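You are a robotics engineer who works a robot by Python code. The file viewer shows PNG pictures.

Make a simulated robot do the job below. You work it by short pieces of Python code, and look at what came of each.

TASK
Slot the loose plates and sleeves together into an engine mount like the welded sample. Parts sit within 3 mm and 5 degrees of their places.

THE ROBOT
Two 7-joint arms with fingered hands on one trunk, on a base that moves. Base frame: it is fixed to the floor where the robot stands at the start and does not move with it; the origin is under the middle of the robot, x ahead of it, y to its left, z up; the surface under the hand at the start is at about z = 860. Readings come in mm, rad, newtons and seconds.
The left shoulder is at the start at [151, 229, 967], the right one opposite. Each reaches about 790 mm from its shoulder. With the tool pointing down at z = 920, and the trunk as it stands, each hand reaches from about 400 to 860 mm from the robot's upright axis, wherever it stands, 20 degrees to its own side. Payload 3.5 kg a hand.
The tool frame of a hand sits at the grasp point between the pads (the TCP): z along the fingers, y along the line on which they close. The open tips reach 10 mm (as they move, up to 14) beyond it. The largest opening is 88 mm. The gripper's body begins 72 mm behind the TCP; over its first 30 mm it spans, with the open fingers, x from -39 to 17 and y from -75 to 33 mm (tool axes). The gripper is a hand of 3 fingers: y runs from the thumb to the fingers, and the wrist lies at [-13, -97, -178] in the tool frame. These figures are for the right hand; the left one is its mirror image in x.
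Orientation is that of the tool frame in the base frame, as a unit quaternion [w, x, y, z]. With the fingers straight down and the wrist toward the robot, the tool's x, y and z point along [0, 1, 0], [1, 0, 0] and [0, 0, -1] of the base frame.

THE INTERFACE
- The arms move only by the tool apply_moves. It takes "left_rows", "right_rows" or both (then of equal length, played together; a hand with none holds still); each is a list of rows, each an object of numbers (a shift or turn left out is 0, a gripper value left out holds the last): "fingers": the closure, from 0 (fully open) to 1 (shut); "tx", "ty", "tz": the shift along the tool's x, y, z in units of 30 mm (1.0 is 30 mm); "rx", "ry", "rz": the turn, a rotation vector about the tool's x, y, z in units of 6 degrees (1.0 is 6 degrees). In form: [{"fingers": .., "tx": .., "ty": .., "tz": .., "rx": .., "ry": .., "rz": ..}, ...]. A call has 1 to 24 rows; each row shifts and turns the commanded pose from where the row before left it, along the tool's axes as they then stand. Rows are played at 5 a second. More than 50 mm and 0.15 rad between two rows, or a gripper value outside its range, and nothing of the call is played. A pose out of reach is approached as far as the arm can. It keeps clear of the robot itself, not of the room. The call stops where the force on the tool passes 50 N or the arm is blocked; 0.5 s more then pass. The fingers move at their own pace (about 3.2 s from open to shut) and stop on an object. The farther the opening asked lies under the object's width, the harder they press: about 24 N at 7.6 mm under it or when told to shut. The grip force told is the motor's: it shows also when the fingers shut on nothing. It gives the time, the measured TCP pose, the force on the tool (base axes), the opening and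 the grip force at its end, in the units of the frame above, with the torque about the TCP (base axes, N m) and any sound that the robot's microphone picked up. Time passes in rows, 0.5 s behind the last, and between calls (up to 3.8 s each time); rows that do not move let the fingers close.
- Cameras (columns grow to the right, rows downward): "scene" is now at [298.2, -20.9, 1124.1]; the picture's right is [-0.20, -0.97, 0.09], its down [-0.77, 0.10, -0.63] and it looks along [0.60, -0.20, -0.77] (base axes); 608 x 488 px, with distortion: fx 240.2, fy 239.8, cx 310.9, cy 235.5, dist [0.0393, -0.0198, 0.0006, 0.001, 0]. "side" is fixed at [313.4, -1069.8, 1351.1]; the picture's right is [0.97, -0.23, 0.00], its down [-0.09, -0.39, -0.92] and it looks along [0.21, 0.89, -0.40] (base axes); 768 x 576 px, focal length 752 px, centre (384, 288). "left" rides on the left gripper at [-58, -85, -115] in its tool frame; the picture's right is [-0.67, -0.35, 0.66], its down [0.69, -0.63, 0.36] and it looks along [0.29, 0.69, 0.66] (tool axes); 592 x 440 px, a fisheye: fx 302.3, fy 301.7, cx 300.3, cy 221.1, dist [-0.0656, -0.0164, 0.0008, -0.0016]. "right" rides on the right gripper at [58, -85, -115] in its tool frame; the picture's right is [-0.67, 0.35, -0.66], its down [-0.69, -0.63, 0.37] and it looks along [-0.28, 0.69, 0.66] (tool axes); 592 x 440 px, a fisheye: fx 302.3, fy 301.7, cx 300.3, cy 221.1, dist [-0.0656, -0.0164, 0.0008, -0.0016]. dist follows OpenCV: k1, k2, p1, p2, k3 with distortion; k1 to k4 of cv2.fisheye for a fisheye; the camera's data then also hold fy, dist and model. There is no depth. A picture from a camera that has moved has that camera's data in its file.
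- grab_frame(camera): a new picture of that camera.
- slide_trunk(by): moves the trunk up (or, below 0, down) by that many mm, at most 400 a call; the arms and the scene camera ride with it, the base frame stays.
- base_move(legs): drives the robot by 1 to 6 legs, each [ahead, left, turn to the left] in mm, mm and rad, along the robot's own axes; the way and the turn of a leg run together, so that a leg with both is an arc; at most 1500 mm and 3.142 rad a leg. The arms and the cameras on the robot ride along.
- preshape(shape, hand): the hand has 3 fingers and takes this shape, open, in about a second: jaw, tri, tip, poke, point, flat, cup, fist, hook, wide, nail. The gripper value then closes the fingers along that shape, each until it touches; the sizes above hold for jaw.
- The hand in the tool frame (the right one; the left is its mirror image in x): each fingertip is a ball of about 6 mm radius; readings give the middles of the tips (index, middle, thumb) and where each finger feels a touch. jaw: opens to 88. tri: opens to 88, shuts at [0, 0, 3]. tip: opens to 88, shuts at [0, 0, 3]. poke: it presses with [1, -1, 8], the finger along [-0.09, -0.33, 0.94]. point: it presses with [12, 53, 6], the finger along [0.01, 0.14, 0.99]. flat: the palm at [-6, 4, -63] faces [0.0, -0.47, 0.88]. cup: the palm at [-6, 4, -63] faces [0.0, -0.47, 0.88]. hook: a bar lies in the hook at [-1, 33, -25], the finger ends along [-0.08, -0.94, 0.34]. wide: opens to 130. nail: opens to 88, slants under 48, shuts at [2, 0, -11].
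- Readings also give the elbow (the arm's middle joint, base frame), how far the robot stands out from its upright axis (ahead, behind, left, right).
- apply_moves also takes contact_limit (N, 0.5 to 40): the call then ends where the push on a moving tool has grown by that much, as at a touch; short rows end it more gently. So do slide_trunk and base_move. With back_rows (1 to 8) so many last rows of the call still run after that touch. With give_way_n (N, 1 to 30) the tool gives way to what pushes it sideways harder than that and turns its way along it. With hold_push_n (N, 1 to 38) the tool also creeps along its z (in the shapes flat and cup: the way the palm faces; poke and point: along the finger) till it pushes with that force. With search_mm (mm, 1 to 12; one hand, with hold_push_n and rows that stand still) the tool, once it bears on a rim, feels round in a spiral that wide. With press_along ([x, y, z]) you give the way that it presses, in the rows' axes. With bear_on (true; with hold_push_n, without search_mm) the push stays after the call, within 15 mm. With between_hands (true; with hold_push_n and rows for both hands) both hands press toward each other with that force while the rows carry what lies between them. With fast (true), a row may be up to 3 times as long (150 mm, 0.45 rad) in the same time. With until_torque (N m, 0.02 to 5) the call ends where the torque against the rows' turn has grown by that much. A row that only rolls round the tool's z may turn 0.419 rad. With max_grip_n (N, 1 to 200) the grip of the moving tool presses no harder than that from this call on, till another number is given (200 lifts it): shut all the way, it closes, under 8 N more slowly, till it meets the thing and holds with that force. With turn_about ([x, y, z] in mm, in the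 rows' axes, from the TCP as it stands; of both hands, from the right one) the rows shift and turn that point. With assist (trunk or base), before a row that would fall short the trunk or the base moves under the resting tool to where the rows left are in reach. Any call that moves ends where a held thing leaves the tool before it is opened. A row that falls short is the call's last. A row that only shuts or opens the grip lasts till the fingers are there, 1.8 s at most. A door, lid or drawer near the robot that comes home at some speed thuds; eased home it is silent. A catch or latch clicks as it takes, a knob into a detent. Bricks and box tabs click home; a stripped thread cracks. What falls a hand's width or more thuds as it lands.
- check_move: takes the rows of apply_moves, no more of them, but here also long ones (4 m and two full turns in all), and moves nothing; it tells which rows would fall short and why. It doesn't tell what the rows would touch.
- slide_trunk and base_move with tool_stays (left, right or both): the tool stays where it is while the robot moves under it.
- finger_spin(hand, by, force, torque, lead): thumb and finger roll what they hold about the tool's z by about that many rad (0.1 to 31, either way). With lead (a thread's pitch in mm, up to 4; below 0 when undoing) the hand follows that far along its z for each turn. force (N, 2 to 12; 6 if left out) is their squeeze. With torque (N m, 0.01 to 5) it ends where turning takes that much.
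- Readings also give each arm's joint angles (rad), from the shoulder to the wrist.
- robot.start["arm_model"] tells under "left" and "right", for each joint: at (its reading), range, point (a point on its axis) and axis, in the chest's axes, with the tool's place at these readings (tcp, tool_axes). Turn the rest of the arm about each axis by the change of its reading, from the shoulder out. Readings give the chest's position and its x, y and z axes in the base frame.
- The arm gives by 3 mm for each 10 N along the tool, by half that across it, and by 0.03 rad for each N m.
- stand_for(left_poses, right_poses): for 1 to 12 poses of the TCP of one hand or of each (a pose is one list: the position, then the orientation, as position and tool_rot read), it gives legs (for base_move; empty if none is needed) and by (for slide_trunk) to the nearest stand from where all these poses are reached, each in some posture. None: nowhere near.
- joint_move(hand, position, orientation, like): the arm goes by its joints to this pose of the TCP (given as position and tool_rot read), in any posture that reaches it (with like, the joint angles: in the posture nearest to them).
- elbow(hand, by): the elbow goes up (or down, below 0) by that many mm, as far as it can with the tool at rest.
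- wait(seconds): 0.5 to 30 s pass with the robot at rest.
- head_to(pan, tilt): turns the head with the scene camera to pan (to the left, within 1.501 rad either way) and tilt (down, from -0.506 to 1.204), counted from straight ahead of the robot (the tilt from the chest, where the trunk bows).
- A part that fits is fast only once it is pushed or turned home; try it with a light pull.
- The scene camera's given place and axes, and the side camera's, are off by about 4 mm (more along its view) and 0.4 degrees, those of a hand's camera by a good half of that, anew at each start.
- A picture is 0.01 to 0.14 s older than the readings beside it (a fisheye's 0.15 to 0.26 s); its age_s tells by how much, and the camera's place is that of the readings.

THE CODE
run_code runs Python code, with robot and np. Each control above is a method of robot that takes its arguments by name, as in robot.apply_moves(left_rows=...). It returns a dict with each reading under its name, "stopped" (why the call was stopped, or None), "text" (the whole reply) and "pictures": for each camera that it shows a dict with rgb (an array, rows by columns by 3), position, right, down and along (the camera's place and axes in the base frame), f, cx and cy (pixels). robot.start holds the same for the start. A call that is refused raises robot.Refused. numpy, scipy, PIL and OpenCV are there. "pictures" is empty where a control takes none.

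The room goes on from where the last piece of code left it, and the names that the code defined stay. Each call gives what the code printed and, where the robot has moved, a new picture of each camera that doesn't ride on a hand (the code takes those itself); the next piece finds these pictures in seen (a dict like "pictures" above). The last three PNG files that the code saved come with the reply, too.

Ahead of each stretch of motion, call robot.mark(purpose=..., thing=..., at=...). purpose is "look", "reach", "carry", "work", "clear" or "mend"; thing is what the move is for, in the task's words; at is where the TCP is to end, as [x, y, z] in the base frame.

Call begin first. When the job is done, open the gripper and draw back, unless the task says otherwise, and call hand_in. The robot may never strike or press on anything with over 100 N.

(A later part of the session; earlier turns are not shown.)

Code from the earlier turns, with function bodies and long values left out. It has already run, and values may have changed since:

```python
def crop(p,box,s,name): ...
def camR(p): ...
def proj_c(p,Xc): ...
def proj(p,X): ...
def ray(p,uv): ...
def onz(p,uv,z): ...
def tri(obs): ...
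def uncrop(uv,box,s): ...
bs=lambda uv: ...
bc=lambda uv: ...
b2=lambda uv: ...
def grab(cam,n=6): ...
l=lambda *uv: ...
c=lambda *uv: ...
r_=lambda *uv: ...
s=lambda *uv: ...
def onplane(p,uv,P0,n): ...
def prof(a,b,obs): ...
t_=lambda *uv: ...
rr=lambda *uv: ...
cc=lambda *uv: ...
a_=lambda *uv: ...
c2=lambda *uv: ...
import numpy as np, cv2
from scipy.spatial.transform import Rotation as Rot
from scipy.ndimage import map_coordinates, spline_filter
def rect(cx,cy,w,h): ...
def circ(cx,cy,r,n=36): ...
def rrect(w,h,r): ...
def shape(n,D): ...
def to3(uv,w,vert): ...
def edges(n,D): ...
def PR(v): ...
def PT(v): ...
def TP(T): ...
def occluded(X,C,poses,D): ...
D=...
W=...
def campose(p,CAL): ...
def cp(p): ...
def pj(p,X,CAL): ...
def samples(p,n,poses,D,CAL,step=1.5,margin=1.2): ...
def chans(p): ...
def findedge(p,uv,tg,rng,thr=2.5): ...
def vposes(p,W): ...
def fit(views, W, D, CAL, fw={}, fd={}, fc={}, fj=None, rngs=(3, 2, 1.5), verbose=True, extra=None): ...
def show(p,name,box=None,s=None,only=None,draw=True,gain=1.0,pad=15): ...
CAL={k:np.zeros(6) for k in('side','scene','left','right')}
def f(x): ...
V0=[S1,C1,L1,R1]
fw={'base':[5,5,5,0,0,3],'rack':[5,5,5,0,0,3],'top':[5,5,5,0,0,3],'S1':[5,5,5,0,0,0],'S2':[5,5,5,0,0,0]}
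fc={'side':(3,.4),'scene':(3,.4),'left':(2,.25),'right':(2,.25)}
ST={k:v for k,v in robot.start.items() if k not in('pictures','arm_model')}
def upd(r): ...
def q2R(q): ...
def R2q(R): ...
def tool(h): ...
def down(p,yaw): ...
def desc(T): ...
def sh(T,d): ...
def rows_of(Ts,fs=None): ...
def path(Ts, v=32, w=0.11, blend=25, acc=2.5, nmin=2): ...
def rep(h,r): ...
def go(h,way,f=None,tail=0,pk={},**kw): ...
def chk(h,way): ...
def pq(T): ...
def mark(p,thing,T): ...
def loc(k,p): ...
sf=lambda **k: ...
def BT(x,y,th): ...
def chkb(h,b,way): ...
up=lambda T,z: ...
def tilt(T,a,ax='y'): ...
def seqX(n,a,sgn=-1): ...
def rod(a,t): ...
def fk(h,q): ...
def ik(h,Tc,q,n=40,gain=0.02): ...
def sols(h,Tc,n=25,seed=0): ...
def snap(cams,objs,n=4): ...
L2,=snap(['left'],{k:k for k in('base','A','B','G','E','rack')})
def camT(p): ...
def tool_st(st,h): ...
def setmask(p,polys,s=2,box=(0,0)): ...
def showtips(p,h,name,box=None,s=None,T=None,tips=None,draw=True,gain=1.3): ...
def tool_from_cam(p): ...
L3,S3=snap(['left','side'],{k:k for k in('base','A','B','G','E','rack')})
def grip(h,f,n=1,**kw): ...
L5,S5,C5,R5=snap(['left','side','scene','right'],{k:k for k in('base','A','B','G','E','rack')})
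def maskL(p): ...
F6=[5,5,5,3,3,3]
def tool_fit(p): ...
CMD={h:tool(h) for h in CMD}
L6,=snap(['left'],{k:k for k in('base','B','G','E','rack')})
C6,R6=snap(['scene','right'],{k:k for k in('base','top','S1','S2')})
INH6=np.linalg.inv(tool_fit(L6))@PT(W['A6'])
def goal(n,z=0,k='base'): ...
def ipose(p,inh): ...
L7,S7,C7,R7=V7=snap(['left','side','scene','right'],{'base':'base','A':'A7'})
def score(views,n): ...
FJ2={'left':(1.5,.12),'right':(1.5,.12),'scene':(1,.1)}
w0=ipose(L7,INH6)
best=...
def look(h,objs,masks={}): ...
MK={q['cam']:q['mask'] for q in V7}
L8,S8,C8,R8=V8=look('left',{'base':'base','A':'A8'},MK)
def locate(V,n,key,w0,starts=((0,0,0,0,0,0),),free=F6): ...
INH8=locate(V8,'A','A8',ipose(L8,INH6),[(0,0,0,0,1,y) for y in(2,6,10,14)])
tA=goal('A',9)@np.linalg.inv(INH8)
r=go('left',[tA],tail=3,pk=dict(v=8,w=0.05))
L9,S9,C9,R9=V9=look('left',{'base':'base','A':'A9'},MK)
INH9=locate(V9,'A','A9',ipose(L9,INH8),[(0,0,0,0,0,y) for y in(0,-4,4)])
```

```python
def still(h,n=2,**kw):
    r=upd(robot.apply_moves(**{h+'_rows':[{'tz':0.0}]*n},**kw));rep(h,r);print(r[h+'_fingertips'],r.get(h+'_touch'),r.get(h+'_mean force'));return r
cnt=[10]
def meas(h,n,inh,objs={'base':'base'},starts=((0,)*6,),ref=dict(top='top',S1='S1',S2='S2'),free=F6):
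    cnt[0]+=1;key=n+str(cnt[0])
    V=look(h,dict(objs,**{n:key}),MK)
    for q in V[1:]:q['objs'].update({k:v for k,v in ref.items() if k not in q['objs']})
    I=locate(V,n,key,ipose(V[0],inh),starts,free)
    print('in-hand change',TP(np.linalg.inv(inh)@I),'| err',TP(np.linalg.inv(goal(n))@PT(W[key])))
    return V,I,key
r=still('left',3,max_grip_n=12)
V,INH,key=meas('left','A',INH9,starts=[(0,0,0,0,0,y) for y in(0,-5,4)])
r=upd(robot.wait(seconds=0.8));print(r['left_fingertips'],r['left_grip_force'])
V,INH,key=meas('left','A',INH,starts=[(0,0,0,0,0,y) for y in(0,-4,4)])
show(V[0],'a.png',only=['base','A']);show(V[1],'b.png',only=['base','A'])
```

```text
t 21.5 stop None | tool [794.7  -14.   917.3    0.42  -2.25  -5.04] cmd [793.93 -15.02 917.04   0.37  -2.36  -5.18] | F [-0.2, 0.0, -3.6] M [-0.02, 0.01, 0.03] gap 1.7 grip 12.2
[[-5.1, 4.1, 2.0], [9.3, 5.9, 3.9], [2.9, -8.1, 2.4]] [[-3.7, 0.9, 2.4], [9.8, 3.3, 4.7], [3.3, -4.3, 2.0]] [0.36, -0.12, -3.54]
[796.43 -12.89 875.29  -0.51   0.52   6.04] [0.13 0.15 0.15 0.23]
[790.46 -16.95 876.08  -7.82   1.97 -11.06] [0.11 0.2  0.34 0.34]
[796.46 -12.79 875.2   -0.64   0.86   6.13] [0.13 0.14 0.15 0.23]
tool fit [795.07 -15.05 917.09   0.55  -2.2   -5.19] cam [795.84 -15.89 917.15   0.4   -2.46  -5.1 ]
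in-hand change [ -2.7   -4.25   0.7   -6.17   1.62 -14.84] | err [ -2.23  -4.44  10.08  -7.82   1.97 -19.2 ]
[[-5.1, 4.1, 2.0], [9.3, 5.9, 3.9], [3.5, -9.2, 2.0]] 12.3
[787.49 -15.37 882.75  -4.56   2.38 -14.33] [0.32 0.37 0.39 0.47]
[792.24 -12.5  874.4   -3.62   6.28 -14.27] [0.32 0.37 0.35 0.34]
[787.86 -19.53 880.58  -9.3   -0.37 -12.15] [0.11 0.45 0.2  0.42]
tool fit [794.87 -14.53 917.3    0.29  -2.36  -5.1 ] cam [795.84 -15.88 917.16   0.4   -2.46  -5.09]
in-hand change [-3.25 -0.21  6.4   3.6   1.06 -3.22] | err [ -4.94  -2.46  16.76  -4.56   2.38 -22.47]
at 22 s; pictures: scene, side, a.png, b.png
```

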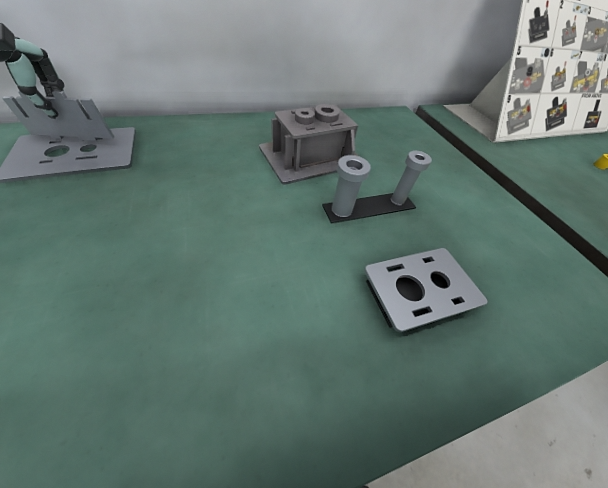

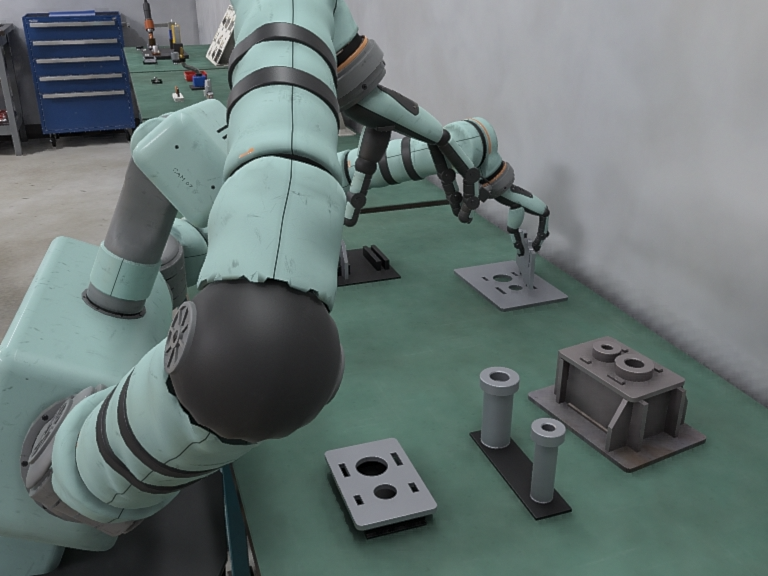

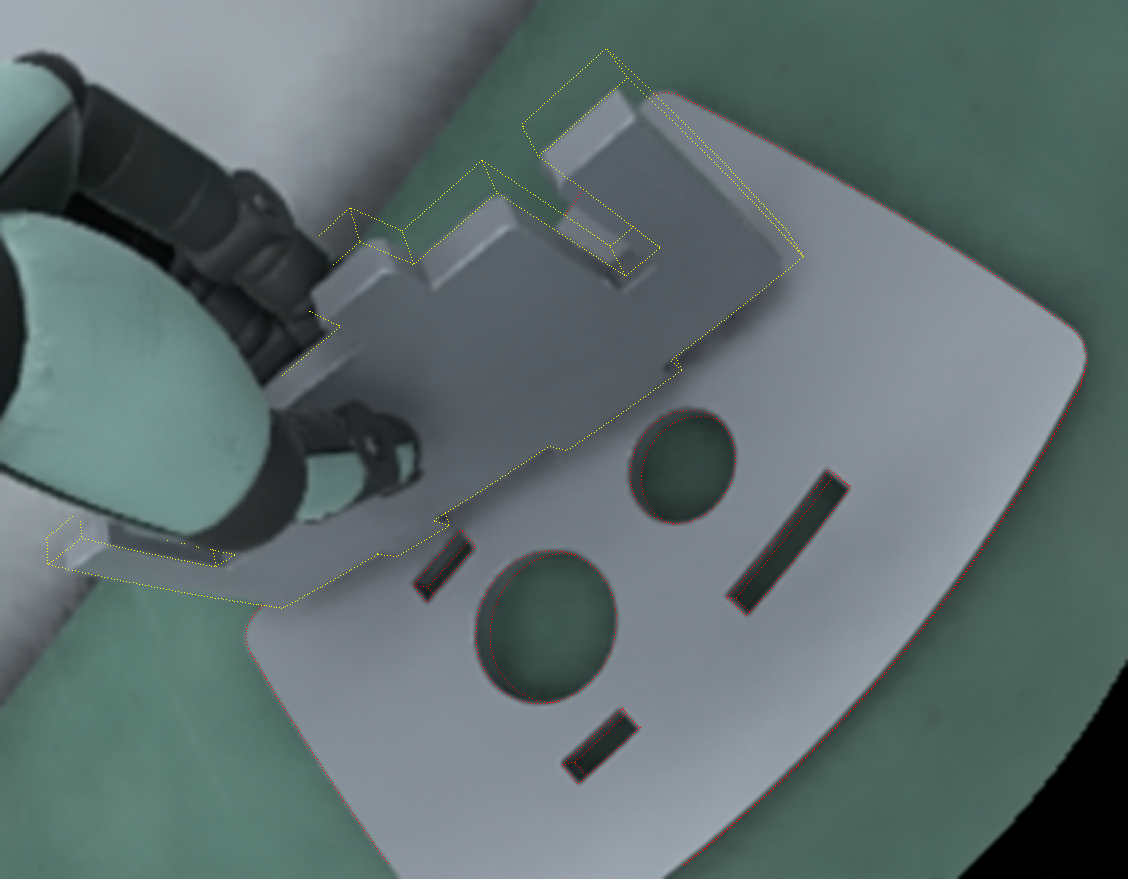

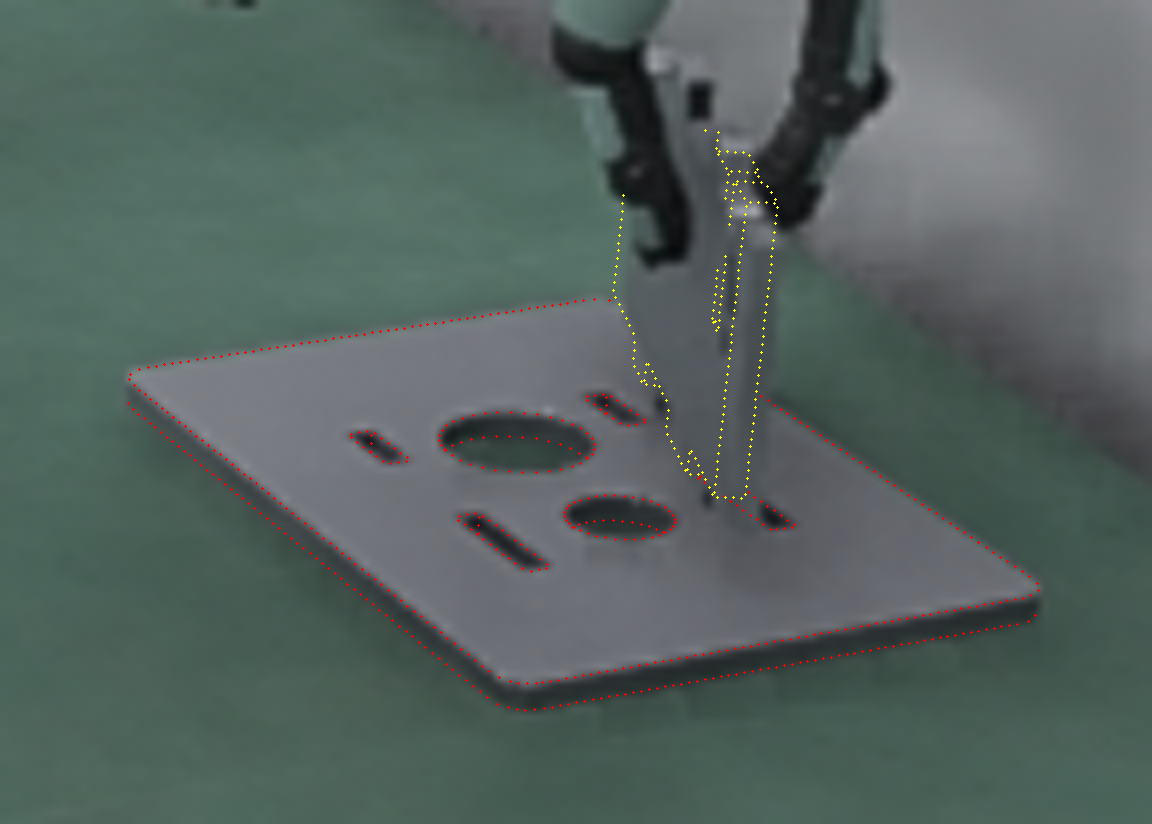

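```python
from scipy.ndimage import gaussian_filter
def gradmaps(p,sg):
    k='gm%g'%sg
    if k not in p:
        f=p['f32'];Y=f@np.array([.299,.587,.114]);Cc=(f[...,1]-0.7*f[...,0]-0.3*f[...,2])*.6
        g=[(gaussian_filter(c,sg,order=(0,1)),gaussian_filter(c,sg,order=(1,0))) for c in(Y,Cc)]
        xx=sum(a*a for a,b in g);xy=sum(a*b for a,b in g);yy=sum(b*b for a,b in g);nn=xx+yy+(3/sg)**2
        p[k]=((xx-yy)/nn,2*xy/nn)
    return p[k]
def coarse(V,n,key,piv,sd=(1.2,1.5,1,2,2,9),N=1500,its=5,seed=0):
    rs=np.random.RandomState(seed);T0=PT(W[key]);mu=np.zeros(6);sd0=np.array(sd,float);Cv=np.diag(sd0**2)
    A,B,K=edges(n,D)
    for it in range(its):
        Z=rs.multivariate_normal(mu,Cv,N);Z[0]=mu;Rz=Rot.from_rotvec(np.radians(Z[:,3:])).as_matrix();sc=-0.004*((Z/sd0)**2).sum(1)
        for j,p in enumerate(V):
            I,T,uv,tg=samples(p,n,vposes(p,W),D,CAL,step=4 if j==0 else 2.5)
            if len(I)<5:continue
            X=(A[I]+(B-A)[I]*T[:,None])@T0[:3,:3].T+T0[:3,3];dX=(B-A)[I]@T0[:3,:3].T*1e-3
            f=lambda X:pj(p,(np.einsum('nij,mj->nmi',Rz,X-piv)+piv+Z[:,None,:3]).reshape(-1,3),CAL)
            u=f(X);t=f(X+dX)-u;an=2*np.arctan2(t[:,0],-t[:,1])
            a,b=gradmaps(p,([3,2.5,2,1.3,1]+[1]*9)[it] if j==0 else 1)
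            v=map_coordinates(a,[u[:,1],u[:,0]],order=1)*np.cos(an)+map_coordinates(b,[u[:,1],u[:,0]],order=1)*np.sin(an)
            sc+=v.reshape(N,-1).mean(1)*(2 if j==0 else .6)
        e=Z[np.argsort(-sc)[:25]];mu=e[:8].mean(0);Cv=np.cov(e.T)+np.diag((sd0*.03)**2)
        M=np.eye(4);M[:3,:3]=Rot.from_rotvec(np.radians(mu[3:])).as_matrix();M[:3,3]=piv+mu[:3]-M[:3,:3]@piv;W[key]=TP(M@T0)
def locate(V,n,key,w0,starts=None,free=F6,sd=(1.2,1.5,1,2,2,9)):
    for q in V:q['skip']=(n,)
    W[key]=w0.copy();fit(V,W,D,CAL,{},{},{},fj=FJ2,rngs=(6,4,3,2),verbose=False)
    for q in V:q['skip']=()
    W[key]=TP(tool_fit(V[0])@np.linalg.inv(tool_from_cam(V[0]))@PT(w0))
    coarse(V,n,key,tool_fit(V[0])[:3,3],sd)
    fit(V,W,D,CAL,{key:free},{},{},fj=FJ2,rngs=(3,2,1.5,1.2),verbose=False)
    print(key,W[key],'score',score(V,n),'tool fit',desc(tool_fit(V[0])))
    return np.linalg.inv(tool_fit(V[0]))@PT(W[key])
INH=locate(V,'A',key,ipose(V[0],INH6));print(TP(np.linalg.inv(INH6)@INH))
for i in range(2):
    r=upd(robot.wait(seconds=1.0));print(r['left_fingertips'],r['left_touch'],r['left_grip_force'],r['left_mean force'])
    V,INH,key=meas('left','A',INH);print(TP(np.linalg.inv(INH6)@INH))
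show(V[0],'a.png',only=['base','A']);show(V[1],'b.png',only=['base','A'])
```

```text
A12 [792.17 -12.75 874.76  -3.44   0.15 -13.72] score [0.66 0.73 0.73 0.67] tool fit [794.97 -14.75 917.21   0.41  -2.27  -5.13]
[ -2.35  -0.21  -0.36  -2.81   2.66 -10.36]
[[-5.0, 6.1, 2.8], [9.1, 3.8, 2.8], [1.1, -9.0, 2.1]] [[-5.0, 0.6, 3.3], [9.2, 1.9, 2.7], [0.8, -5.0, 3.7]] 12.4 [0.16, -0.14, -4.01]
A13 [793.02 -12.75 874.59  -2.11  -0.98  -7.68] score [0.68 0.77 0.65 0.73] tool fit [795.   -14.74 917.17   0.4   -2.26  -5.11]
in-hand change [ 0.81  0.21 -0.12  1.31 -1.5   5.94] | err [  0.9   -0.64   8.6   -2.11  -0.98 -15.81]
[-1.53 -0.15 -0.53 -1.21  1.44 -4.35]
[[-5.0, 6.1, 2.8], [9.1, 3.8, 2.8], [0.3, -8.2, 2.3]] [[-5.1, 1.9, 2.8], [9.2, 1.7, 2.6], [0.6, -4.3, 2.3]] 12.1 [0.15, 0.26, -3.85]
A14 [792.94 -12.82 874.72  -2.41  -1.07  -7.63] score [0.7  0.26 0.34 0.71] tool fit [794.95 -14.59 917.23   0.31  -2.29  -5.09]
in-hand change [-0.02 -0.16  0.08 -0.21 -0.05  0.03] | err [  0.81  -0.71   8.73  -2.41  -1.07 -15.77]
[-1.55 -0.31 -0.45 -1.43  1.39 -4.32]
at 24 s; pictures: scene, side, a.png, b.png
```

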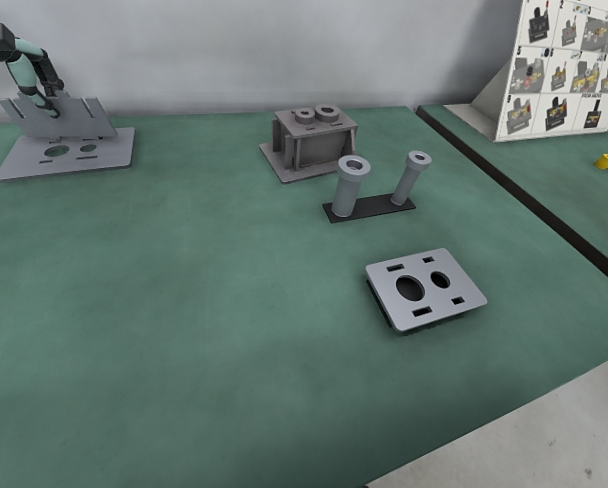

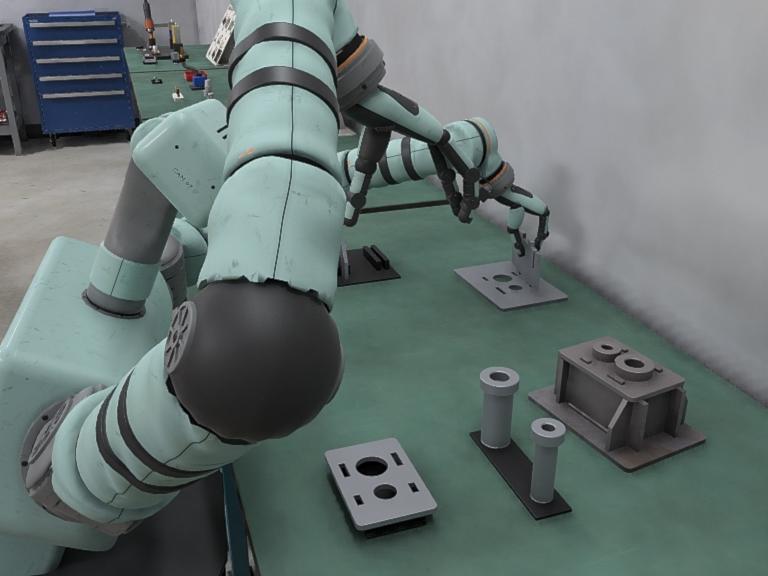

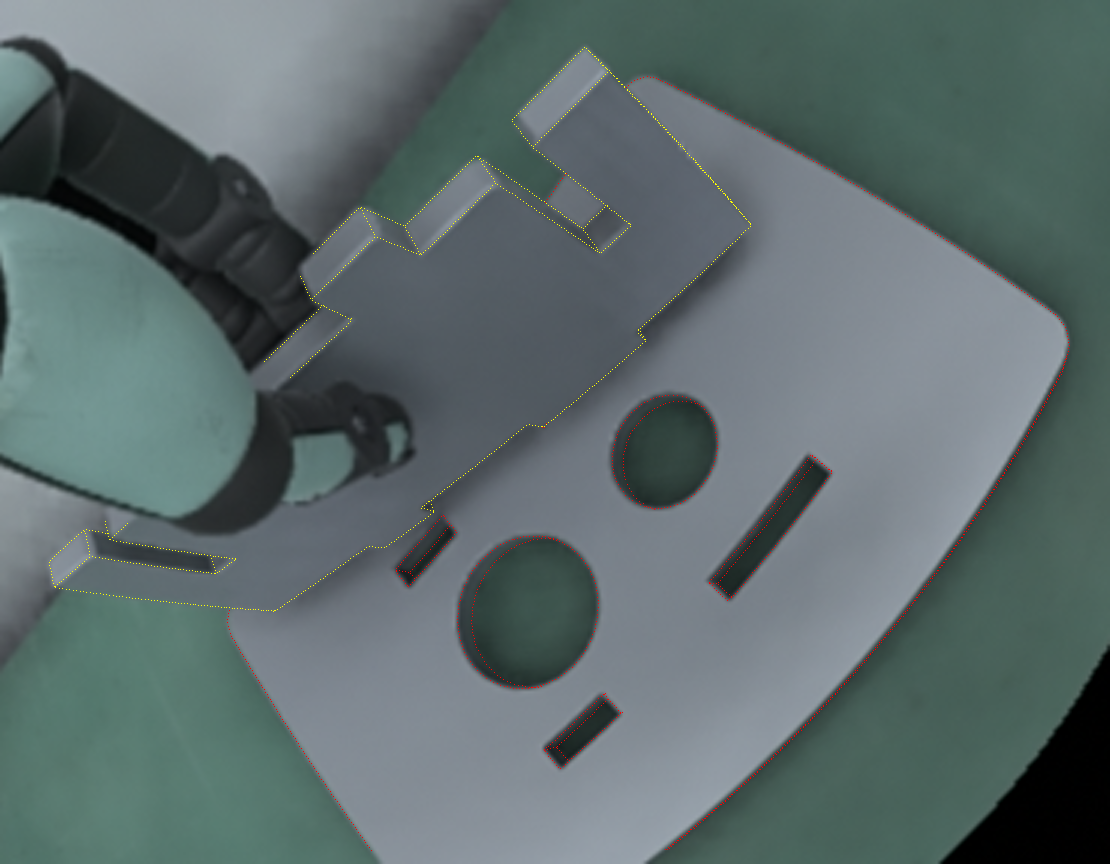

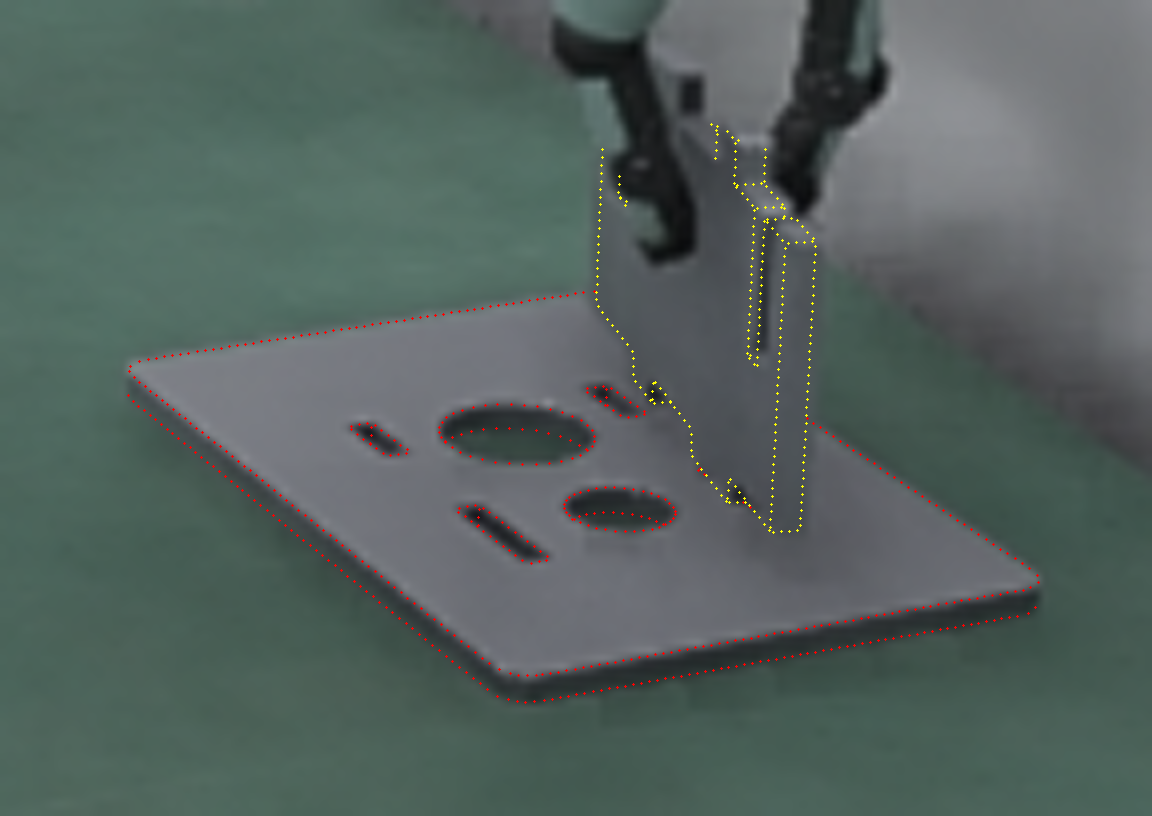

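```python
def inh_desc(I): return TP(down([0,0,0],0)@I)
for i in range(5):
    r=upd(robot.wait(seconds=0.6));print(r['time_s'],r['left_fingertips'],r['left_touch'],r['left_grip_force'],r['left_finger_gap'],r['left_mean force'])
    V,INH,key=meas('left','A',INH);print('   INH',inh_desc(INH))
show(V[0],'a.png',(230,200,380,350),7,draw=False,gain=1.6);show(V[1],'b.png',(495,200,560,290),11,draw=False,gain=1.6);show(V[3],'c.png',only=['A'],draw=False,gain=1.4)
```

```text
24.9 [[-4.7, 5.6, 3.5], [9.1, 3.8, 2.8], [0.3, -8.2, 2.3]] [[-5.7, 1.6, 3.0], [9.0, 2.8, 3.5], [-0.1, -3.7, 1.4]] 11.6 1.8 [-0.17, -0.04, -3.71]
A15 [792.44 -12.99 874.81  -1.65   0.63  -2.47] score [0.67 0.73 0.72 0.74] tool fit [794.99 -14.75 917.24   0.4   -2.28  -5.14]
in-hand change [-0.53 -0.15  0.07  0.76  1.46  5.26] | err [  0.29  -0.81   8.82  -1.65   0.63 -10.61]
   INH [ -4.38   1.22 -42.3   -1.95   2.92   2.64]
25.5 [[-4.7, 5.6, 3.5], [9.1, 3.8, 2.8], [0.3, -8.2, 2.3]] [[-5.0, 2.0, 2.6], [9.4, 1.9, 3.4], [0.0, -3.9, 2.3]] 11.9 1.8 [-0.06, -0.28, -3.5]
A16 [792.43 -12.98 874.8   -1.66   0.66  -2.45] score [0.67 0.73 0.7  0.74] tool fit [794.99 -14.74 917.24   0.41  -2.28  -5.13]
in-hand change [-0.01 -0.   -0.01 -0.01  0.03  0.02] | err [  0.28  -0.8    8.81  -1.66   0.66 -10.59]
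   INH [ -4.39   1.22 -42.3   -1.96   2.96   2.66]
26.1 [[-4.7, 5.6, 3.5], [9.1, 3.8, 2.8], [0.3, -8.2, 2.3]] [[-6.0, 2.4, 3.4], [9.2, 1.3, 3.4], [-0.7, -4.4, 1.9]] 12.1 1.9 [-0.1, -0.19, -4.12]
A17 [792.44 -13.03 874.83  -1.65   0.37  -0.52] score [0.68 0.61 0.71 0.77] tool fit [794.96 -14.73 917.22   0.41  -2.31  -5.11]
in-hand change [ 0.02 -0.06  0.05 -0.02 -0.32  1.9 ] | err [ 0.29 -0.85  8.83 -1.65  0.37 -8.66]
   INH [ -4.37   1.16 -42.25  -1.88   2.7    4.57]
26.7 [[-4.7, 5.6, 3.5], [9.1, 3.8, 2.8], [0.3, -8.2, 2.3]] [[-5.4, 1.3, 3.4], [8.8, 0.4, 2.7], [-0.5, -4.1, 2.1]] 12.4 1.9 [0.09, 0.0, -4.15]
A18 [792.45 -13.06 874.83  -1.66   0.36  -0.44] score [0.68 0.64 0.71 0.78] tool fit [794.98 -14.73 917.22   0.4   -2.28  -5.12]
in-hand change [ 0.01 -0.02 -0.   -0.01 -0.03  0.1 ] | err [ 0.29 -0.87  8.83 -1.66  0.36 -8.58]
   INH [ -4.35   1.14 -42.26  -1.88   2.67   4.67]
27.3 [[-4.7, 5.6, 3.5], [9.1, 3.8, 2.8], [0.3, -8.2, 2.3]] [[-4.5, 2.8, 3.5], [9.1, 1.1, 2.9], [-0.1, -4.8, 1.4]] 11.6 1.9 [-0.08, 0.06, -3.58]
A19 [792.45 -13.06 874.83  -1.66   0.37  -0.42] score [0.69 0.63 0.72 0.77] tool fit [794.98 -14.73 917.23   0.41  -2.29  -5.13]
in-hand change [-0.    0.   -0.    0.    0.01  0.02] | err [ 0.3  -0.87  8.84 -1.66  0.37 -8.56]
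   INH [ -4.35   1.15 -42.26  -1.88   2.69   4.69]
at 27 s; pictures: scene, side, a.png, b.png, c.png
```

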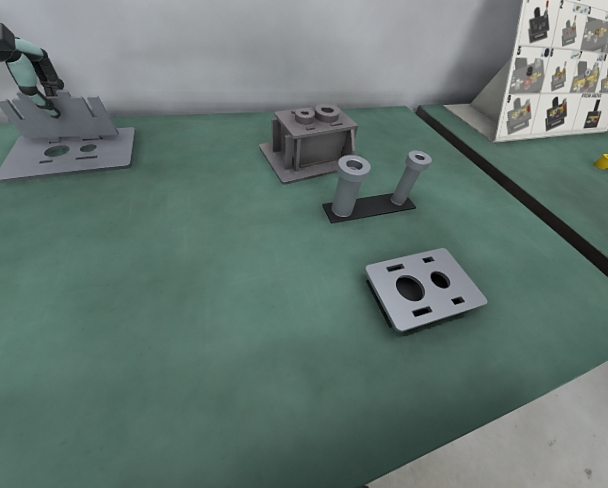

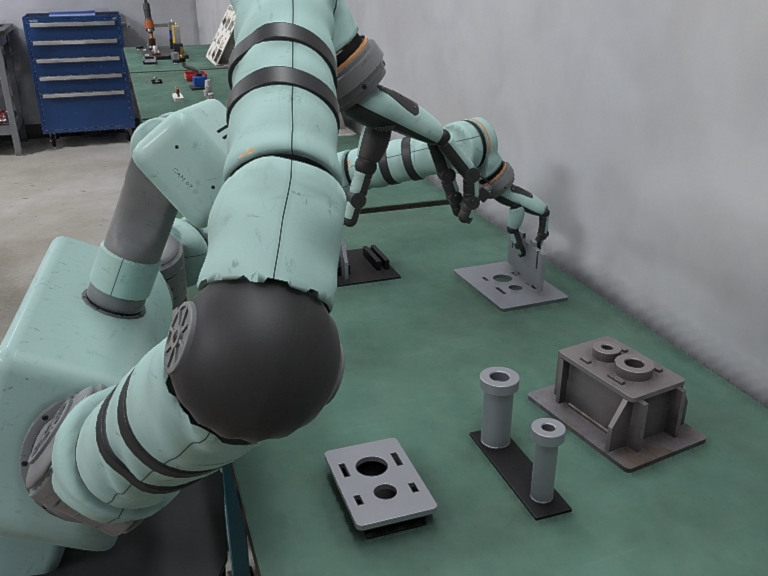

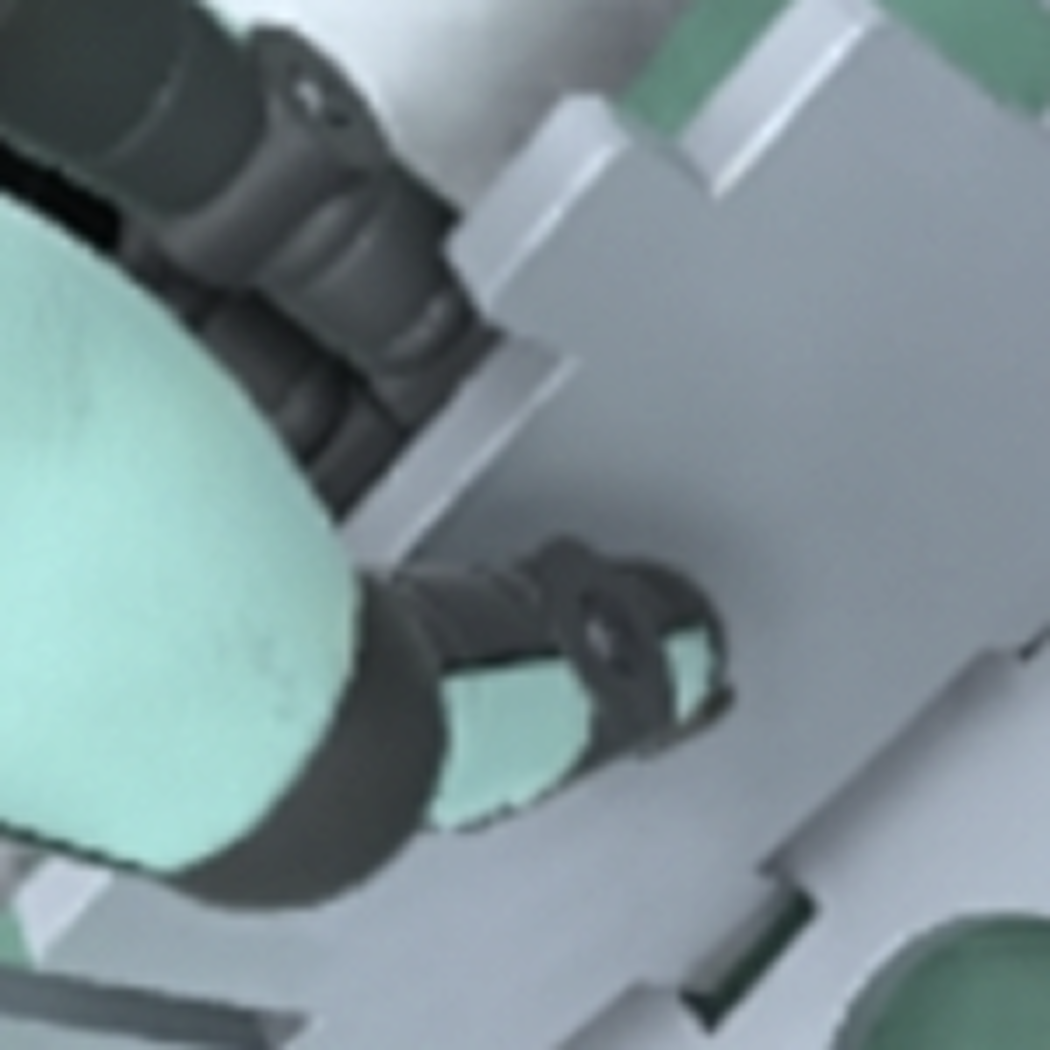

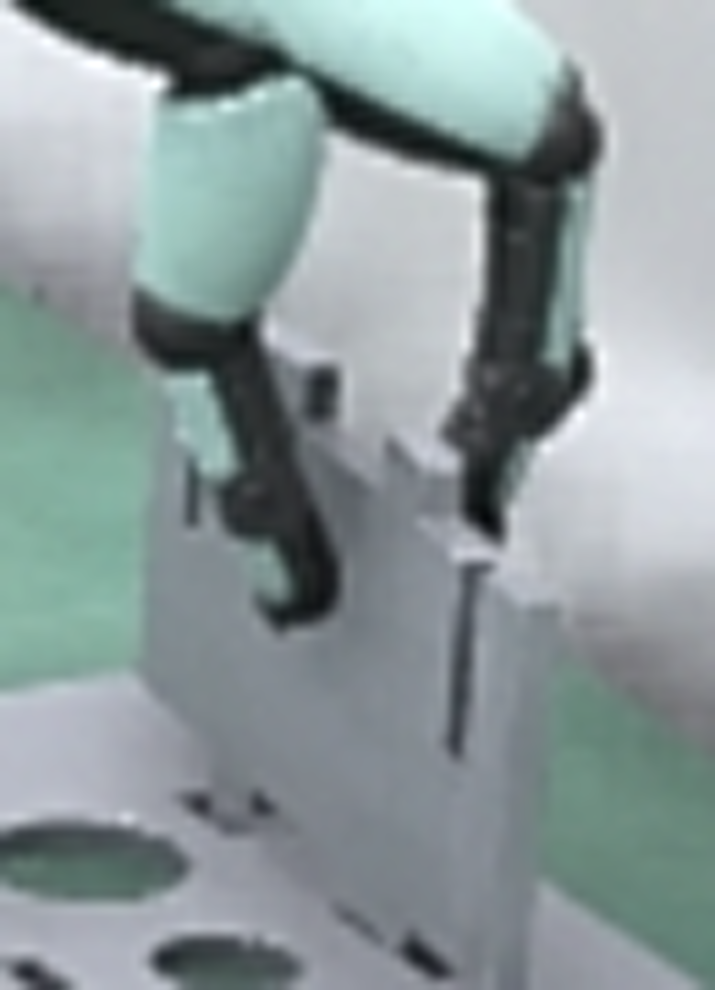

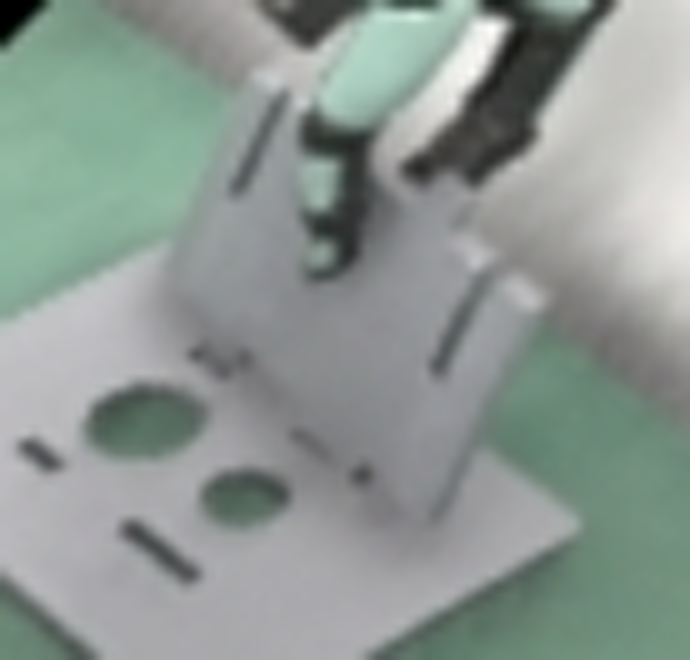

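```python
fd={k:.4 for k in D if k not in('mw','ml','cnc')}
VG=V0+[L2,L3,L5,S5,C5,L6,C6,R6]+V
fwG=dict(fw,A5=F6,A6=F6,**{key:F6})
fit(VG,W,D,CAL,fwG,fd,fc,fj={'left':(1,.12),'right':(1,.12),'scene':(.7,.08)},rngs=(1.5,1.2))
INH=np.linalg.inv(tool_fit(V[0]))@PT(W[key]);print('err',TP(np.linalg.inv(goal('A'))@PT(W[key])))
for sub in([0],[1,2,3]):
    w=W[key].copy();dj=[q['dj'].copy() for q in V];fit([V[i] for i in sub],W,D,CAL,{key:F6},{},{},fj=FJ2,rngs=(1.5,1.2),verbose=False);print(sub,TP(np.linalg.inv(goal('A'))@PT(W[key])));W[key]=w
    for q,j in zip(V,dj):q['dj']=j
CMD['left']=tool_fit(V[0])
r=go('left',[goal('A',7.6)@np.linalg.inv(INH)],tail=2,pk=dict(v=8,w=0.05))
V,INH,key=meas('left','A',INH);print('   INH',inh_desc(INH))
show(V[0],'a.png',only=['base','A']);show(V[1],'b.png',only=['base','A'])
```

```text
| side: base 393/0.11 A 155/0.16 B 145/0.16 G 103/0.15 E 104/0.15 rack 547/0.13 top 512/0.09 S1 215/0.15 S2 193/0.12 | scene: base 375/0.13 A 388/0.17 B 498/0.15 G 250/0.15 E 291/0.11 rack 1336/0.20 top 340/0.15 S1 169/0.13 S2 173/0.16 | left: base 409/0.12 A 252/0.15 B 260/0.13 G 169/0.23 E 124/0.05 rack 958/0.26 | right: base 381/0.11 A 186/0.14 B 104/0.15 G 113/0.14 E 6/0.26 rack 461/0.24 top 304/0.14 S2 144/0.22 | left: base 600/0.11 A 353/0.12 G 297/0.11 rack 791/0.23 | left: base 601/0.11 A 434/0.17 G 354/0.12 rack 693/0.17 | left: base 586/0.12 A 649/0.20 G 325/0.10 rack 885/0.18 | side: base 392/0.11 A 127/0.27 B 147/0.17 G 103/0.15 E 104/0.17 rack 596/0.14 | scene: base 378/0.15 A 441/0.19 B 481/0.16 G 244/0.15 E 289/0.12 rack 1507/0.19 | left: base 594/0.10 G 325/0.10 rack 895/0.23 A 639/0.17 | scene: base 492/0.12 top 514/0.11 S1 171/0.16 S2 169/0.16 | right: base 313/0.08 top 518/0.06 S1 149/0.22 S2 146/0.20 | left: base 878/0.25 A 684/0.23 | side: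 base 358/0.13 A 138/0.23 top 505/0.09 S1 212/0.15 S2 195/0.14 | scene: base 419/0.13 A 293/0.15 top 514/0.10 S1 172/0.15 S2 167/0.16 | right: base 281/0.09 A 127/0.11 top 522/0.07 S1 149/0.18 S2 149/0.18
base [764.15 -16.77 866.     0.     0.     8.16] +- [0.98 1.01 0.05 0.08]
rack [468.99 114.73 864.04   0.     0.     6.13] +- [1.   0.94 0.13 0.08]
top [ 441.56 -480.59  876.28    0.      0.      6.09] +- [0.99 0.94 0.21 0.08]
S1 [ 586.42 -424.81  935.51    0.      0.      0.  ] +- [0.97 0.94 0.19]
S2 [ 597.07 -524.17  935.46    0.      0.      0.  ] +- [1.02 0.96 0.21]
A [572.98 125.73 870.07   0.    -0.18   6.08] +- [1.01 0.96 0.15 0.07 0.08]
B [433.92 111.07 869.74   0.    -0.03   6.12] +- [1.   0.94 0.19 0.08 0.08]
G [503.42 118.48 863.63   0.     0.01   6.08] +- [1.01 0.95 0.16 0.07 0.08]
E [364.33 103.69 863.64   0.    -0.02   6.09] +- [1.   0.96 0.25 0.11 0.09]
A5 [572.04 125.47 903.55  -1.48  -0.37   7.68] +- [1.01 0.96 0.15 0.05 0.07 0.09]
A6 [571.56 126.3  903.8   -1.44   0.02   8.19] +- [1.01 0.96 0.19 0.07 0.08 0.09]
A19 [792.15 -13.64 874.87  -1.69   0.36  -0.42] +- [0.98 1.03 0.14 0.08 0.1  0.11]
t=6.00(0.01) H=59.58(0.10) bw=120.56(0.12) bl=169.71(0.14) cr=6.36(0.13) y1=19.99(0.05) r1=16.18(0.03) y2=-21.93(0.05) r2=11.17(0.03) sx=27.95(0.03) bs1=27.94(0.07) bl1=16.54(0.13) bs2=-23.92(0.07) bl2=28.71(0.16) sw=5.99(0.07) tw=79.95(0.09) tl=119.89(0.11) ts1=23.00(0.06) ts2=-24.94(0.04) tsw=6.16(0.07) tl1=22.25(0.18) tl2=14.11(0.17) L=135.21(0.12) ny=49.82(0.05) nw=6.65(0.08) nd=30.39(0.08) th=8.93(0.03) bh=5.47(0.11) nc=0.08(0.07) tc=0.52(0.07) bc=0.51(0.18) bt1=16.21(0.26) bt2=28.34(0.27) tt1=21.86(0.13) tt2=13.98(0.09) cnw=6.72(0.13) cnd=30.59(0.18) El=81.59(0.14) Gl=114.10(0.16) Gt=79.90(0.12) Gh=30.02(0.21) R1=15.96(0.04) R2=10.92(0.04) Ri1=10.10(0.06) Ri2=6.05(0.05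) Rc1=20.94(0.05) Rc2=15.94(0.05) SL=69.73(0.12) Sh=10.74(0.08) kl=248.30(0.20) kw=149.86(0.12) kp=70.00(0.05) kg=7.52(0.01) kt=7.88(0.02) kb=78.81(0.09) kh=17.17(0.05) tb=5.56(0.05)
side [-0.95 -1.07 -2.18  0.24  0.06 -0.09] +- [1.49 0.56 1.14 0.02 0.07 0.04]
scene [-0.8   3.61 -1.04 -0.01 -0.32  0.28] +- [0.98 0.8  0.71 0.05 0.06 0.07]
left [ 0.34  1.    3.41 -0.18 -0.5   0.01] +- [0.81 0.94 0.8  0.07 0.06 0.07]
right [ 1.34  0.04  0.88  0.21 -0.01  0.08] +- [0.92 0.98 0.89 0.09 0.08 0.08]
err [ 0.16 -0.88  8.87 -1.69  0.36 -8.58]
Traceback (most recent call last):
  File "code33", line 8, in <module>
    w=W[key].copy();dj=[q['dj'].copy() for q in V];fit([V[i] for i in sub],W,D,CAL,{key:F6},{},{},fj=FJ2,rngs=(1.5,1.2),verbose=False);print(sub,TP(np.linalg.inv(goal('A'))@PT(W[key])));W[key]=w
                        ~^^^^^^
KeyError: 'dj'
at 27 s; pictures: none, as the robot has not moved
```

```python
def cross(V,n,key,free=F6):
    for sub in([0],[1,2,3]):
        w=W[key].copy();dj=[q.get('dj',np.zeros(6)).copy() for q in V];fit([V[i] for i in sub],W,D,CAL,{key:free},{},{},fj=FJ2,rngs=(1.5,1.2),verbose=False);print(sub,TP(np.linalg.inv(goal(n))@PT(W[key])));W[key]=w
        for q,j in zip(V,dj):q['dj']=j
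cross(V,'A',key)
CMD['left']=tool_fit(V[0])
r=go('left',[goal('A',7.6)@np.linalg.inv(INH)],tail=2,pk=dict(v=8,w=0.05))
V,INH,key=meas('left','A',INH);print('   INH',inh_desc(INH));cross(V,'A',key)
show(V[0],'a.png',only=['base','A']);show(V[1],'b.png',only=['base','A'])
```

```text
[0] [ 0.07 -0.96  9.05 -1.87  0.24 -8.71]
[1, 2, 3] [-0.01 -0.87  8.87 -1.48  0.59 -8.46]
t 28.9 stop None | tool [793.5  -16.8  916.5    2.29  -2.25   3.28] cmd [794.86 -15.05 915.8    2.07  -2.55   3.4 ] | F [0.0, 0.0, -4.6] M [-0.01, 0.05, 0.01] gap 1.9 grip 11.8
A20 [790.93 -12.96 873.33   0.13   0.46   8.92] score [0.68 0.73 0.66 0.7 ] tool fit [794.02 -15.62 915.82   2.11  -2.3    3.12]
in-hand change [ 0.12  0.36 -0.31  0.07  0.22  1.02] | err [-0.95 -0.03  7.33  0.13  0.46  0.75]
   INH [ -4.64   1.27 -42.42  -1.74   2.96   5.69]
[0] [-1.05 -0.13  7.5  -0.09  0.36  0.61]
[1, 2, 3] [-1.13 -0.26  7.58  0.38  0.3   0.93]
at 29 s; pictures: scene, side, a.png, b.png
```

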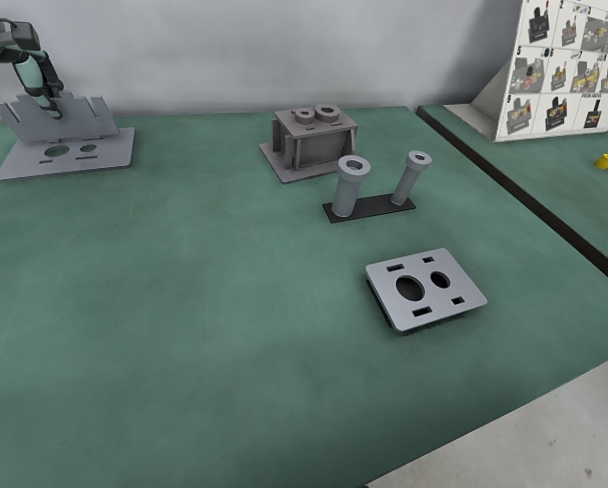

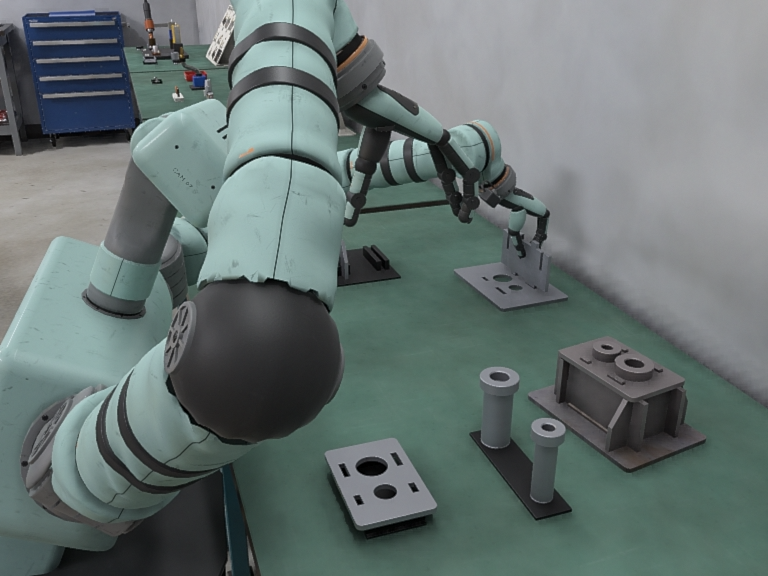

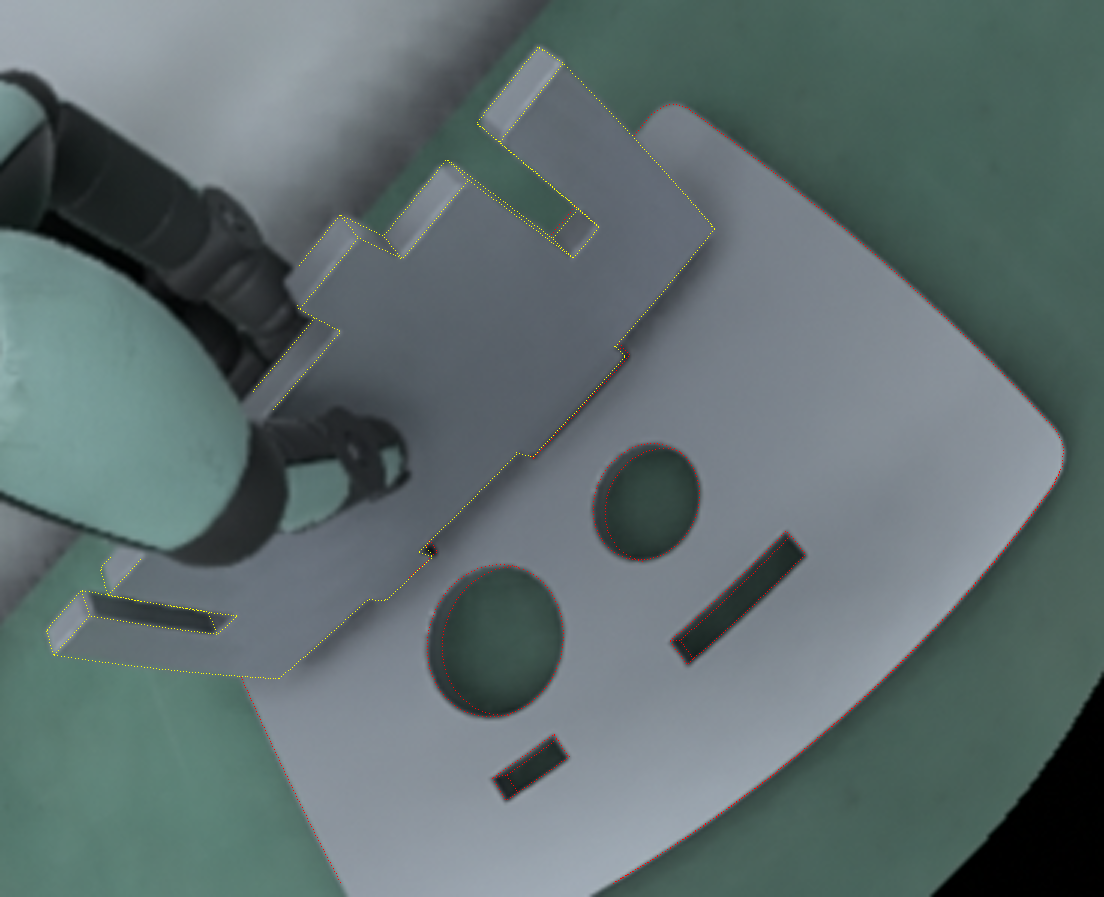

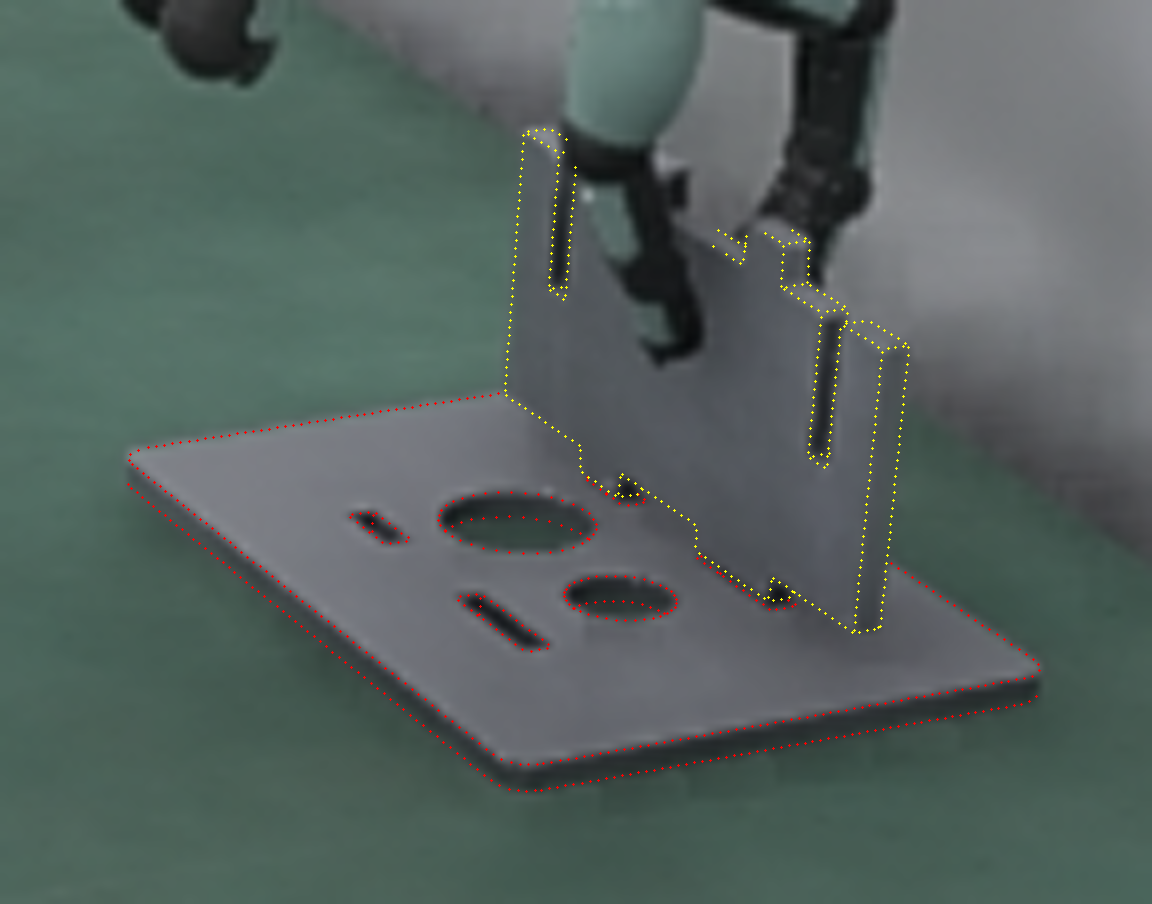

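```python
def run(h,Ts,f=None,**kw):
    rows=rows_of([CMD[h]]+list(Ts),f)
    r=upd(robot.apply_moves(**{h+'_rows':rows},**kw));CMD[h]=Ts[-1] if r['stopped'] is None else tool(h)
    rep(h,r);print(r[h+'_fingertips'],r.get(h+'_mean force'),[l for l in r['text'].split('\n') if l.split(':')[0] not in ST or 'sound' in l or 'heard' in l]);return r
CMD['left']=tool_fit(V[0]);Ii=np.linalg.inv(INH)
mark('work','first side plate',goal('A')@Ii)
r=run('left',[sh(goal('A',z),[.1,0,0])@Ii for z in(6.8,5.6,4.2,2.6,1,-.5,-1.2,-1.2)],contact_limit=6)
V,INH,key=meas('left','A',INH);print('   INH',inh_desc(INH));cross(V,'A',key)
show(V[0],'a.png',only=['base','A']);show(V[1],'b.png',only=['base','A'])
```

```text
t 30.7 stop None | tool [794.8  -15.3  908.7    2.29  -2.73   2.78] cmd [794.67 -15.44 907.32   2.02  -2.78   2.38] | F [1.5, -1.1, -0.5] M [-0.03, -0.01, 0.0] gap 1.9 grip 11.6
[[-4.7, 5.6, 3.5], [10.0, 4.7, 2.6], [0.3, -8.2, 2.3]] None []
A21 [791.86 -12.63 866.42  -0.11  -1.2    7.72] score [0.65 0.78 0.73 0.71] tool fit [793.66 -15.42 908.61   1.96  -2.69   2.6 ]
in-hand change [ 0.99  0.04  0.34 -0.06 -1.29 -0.67] | err [ 0.02  0.16  0.42 -0.11 -1.2  -0.45]
   INH [ -3.65   1.42 -42.13  -1.83   1.66   5.06]
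[0] [-0.12  0.01  0.78 -0.37 -1.4  -0.68]
[1, 2, 3] [-0.25 -0.24  0.45 -0.07 -1.04 -0.3 ]
at 31 s; pictures: scene, side, a.png, b.png
```

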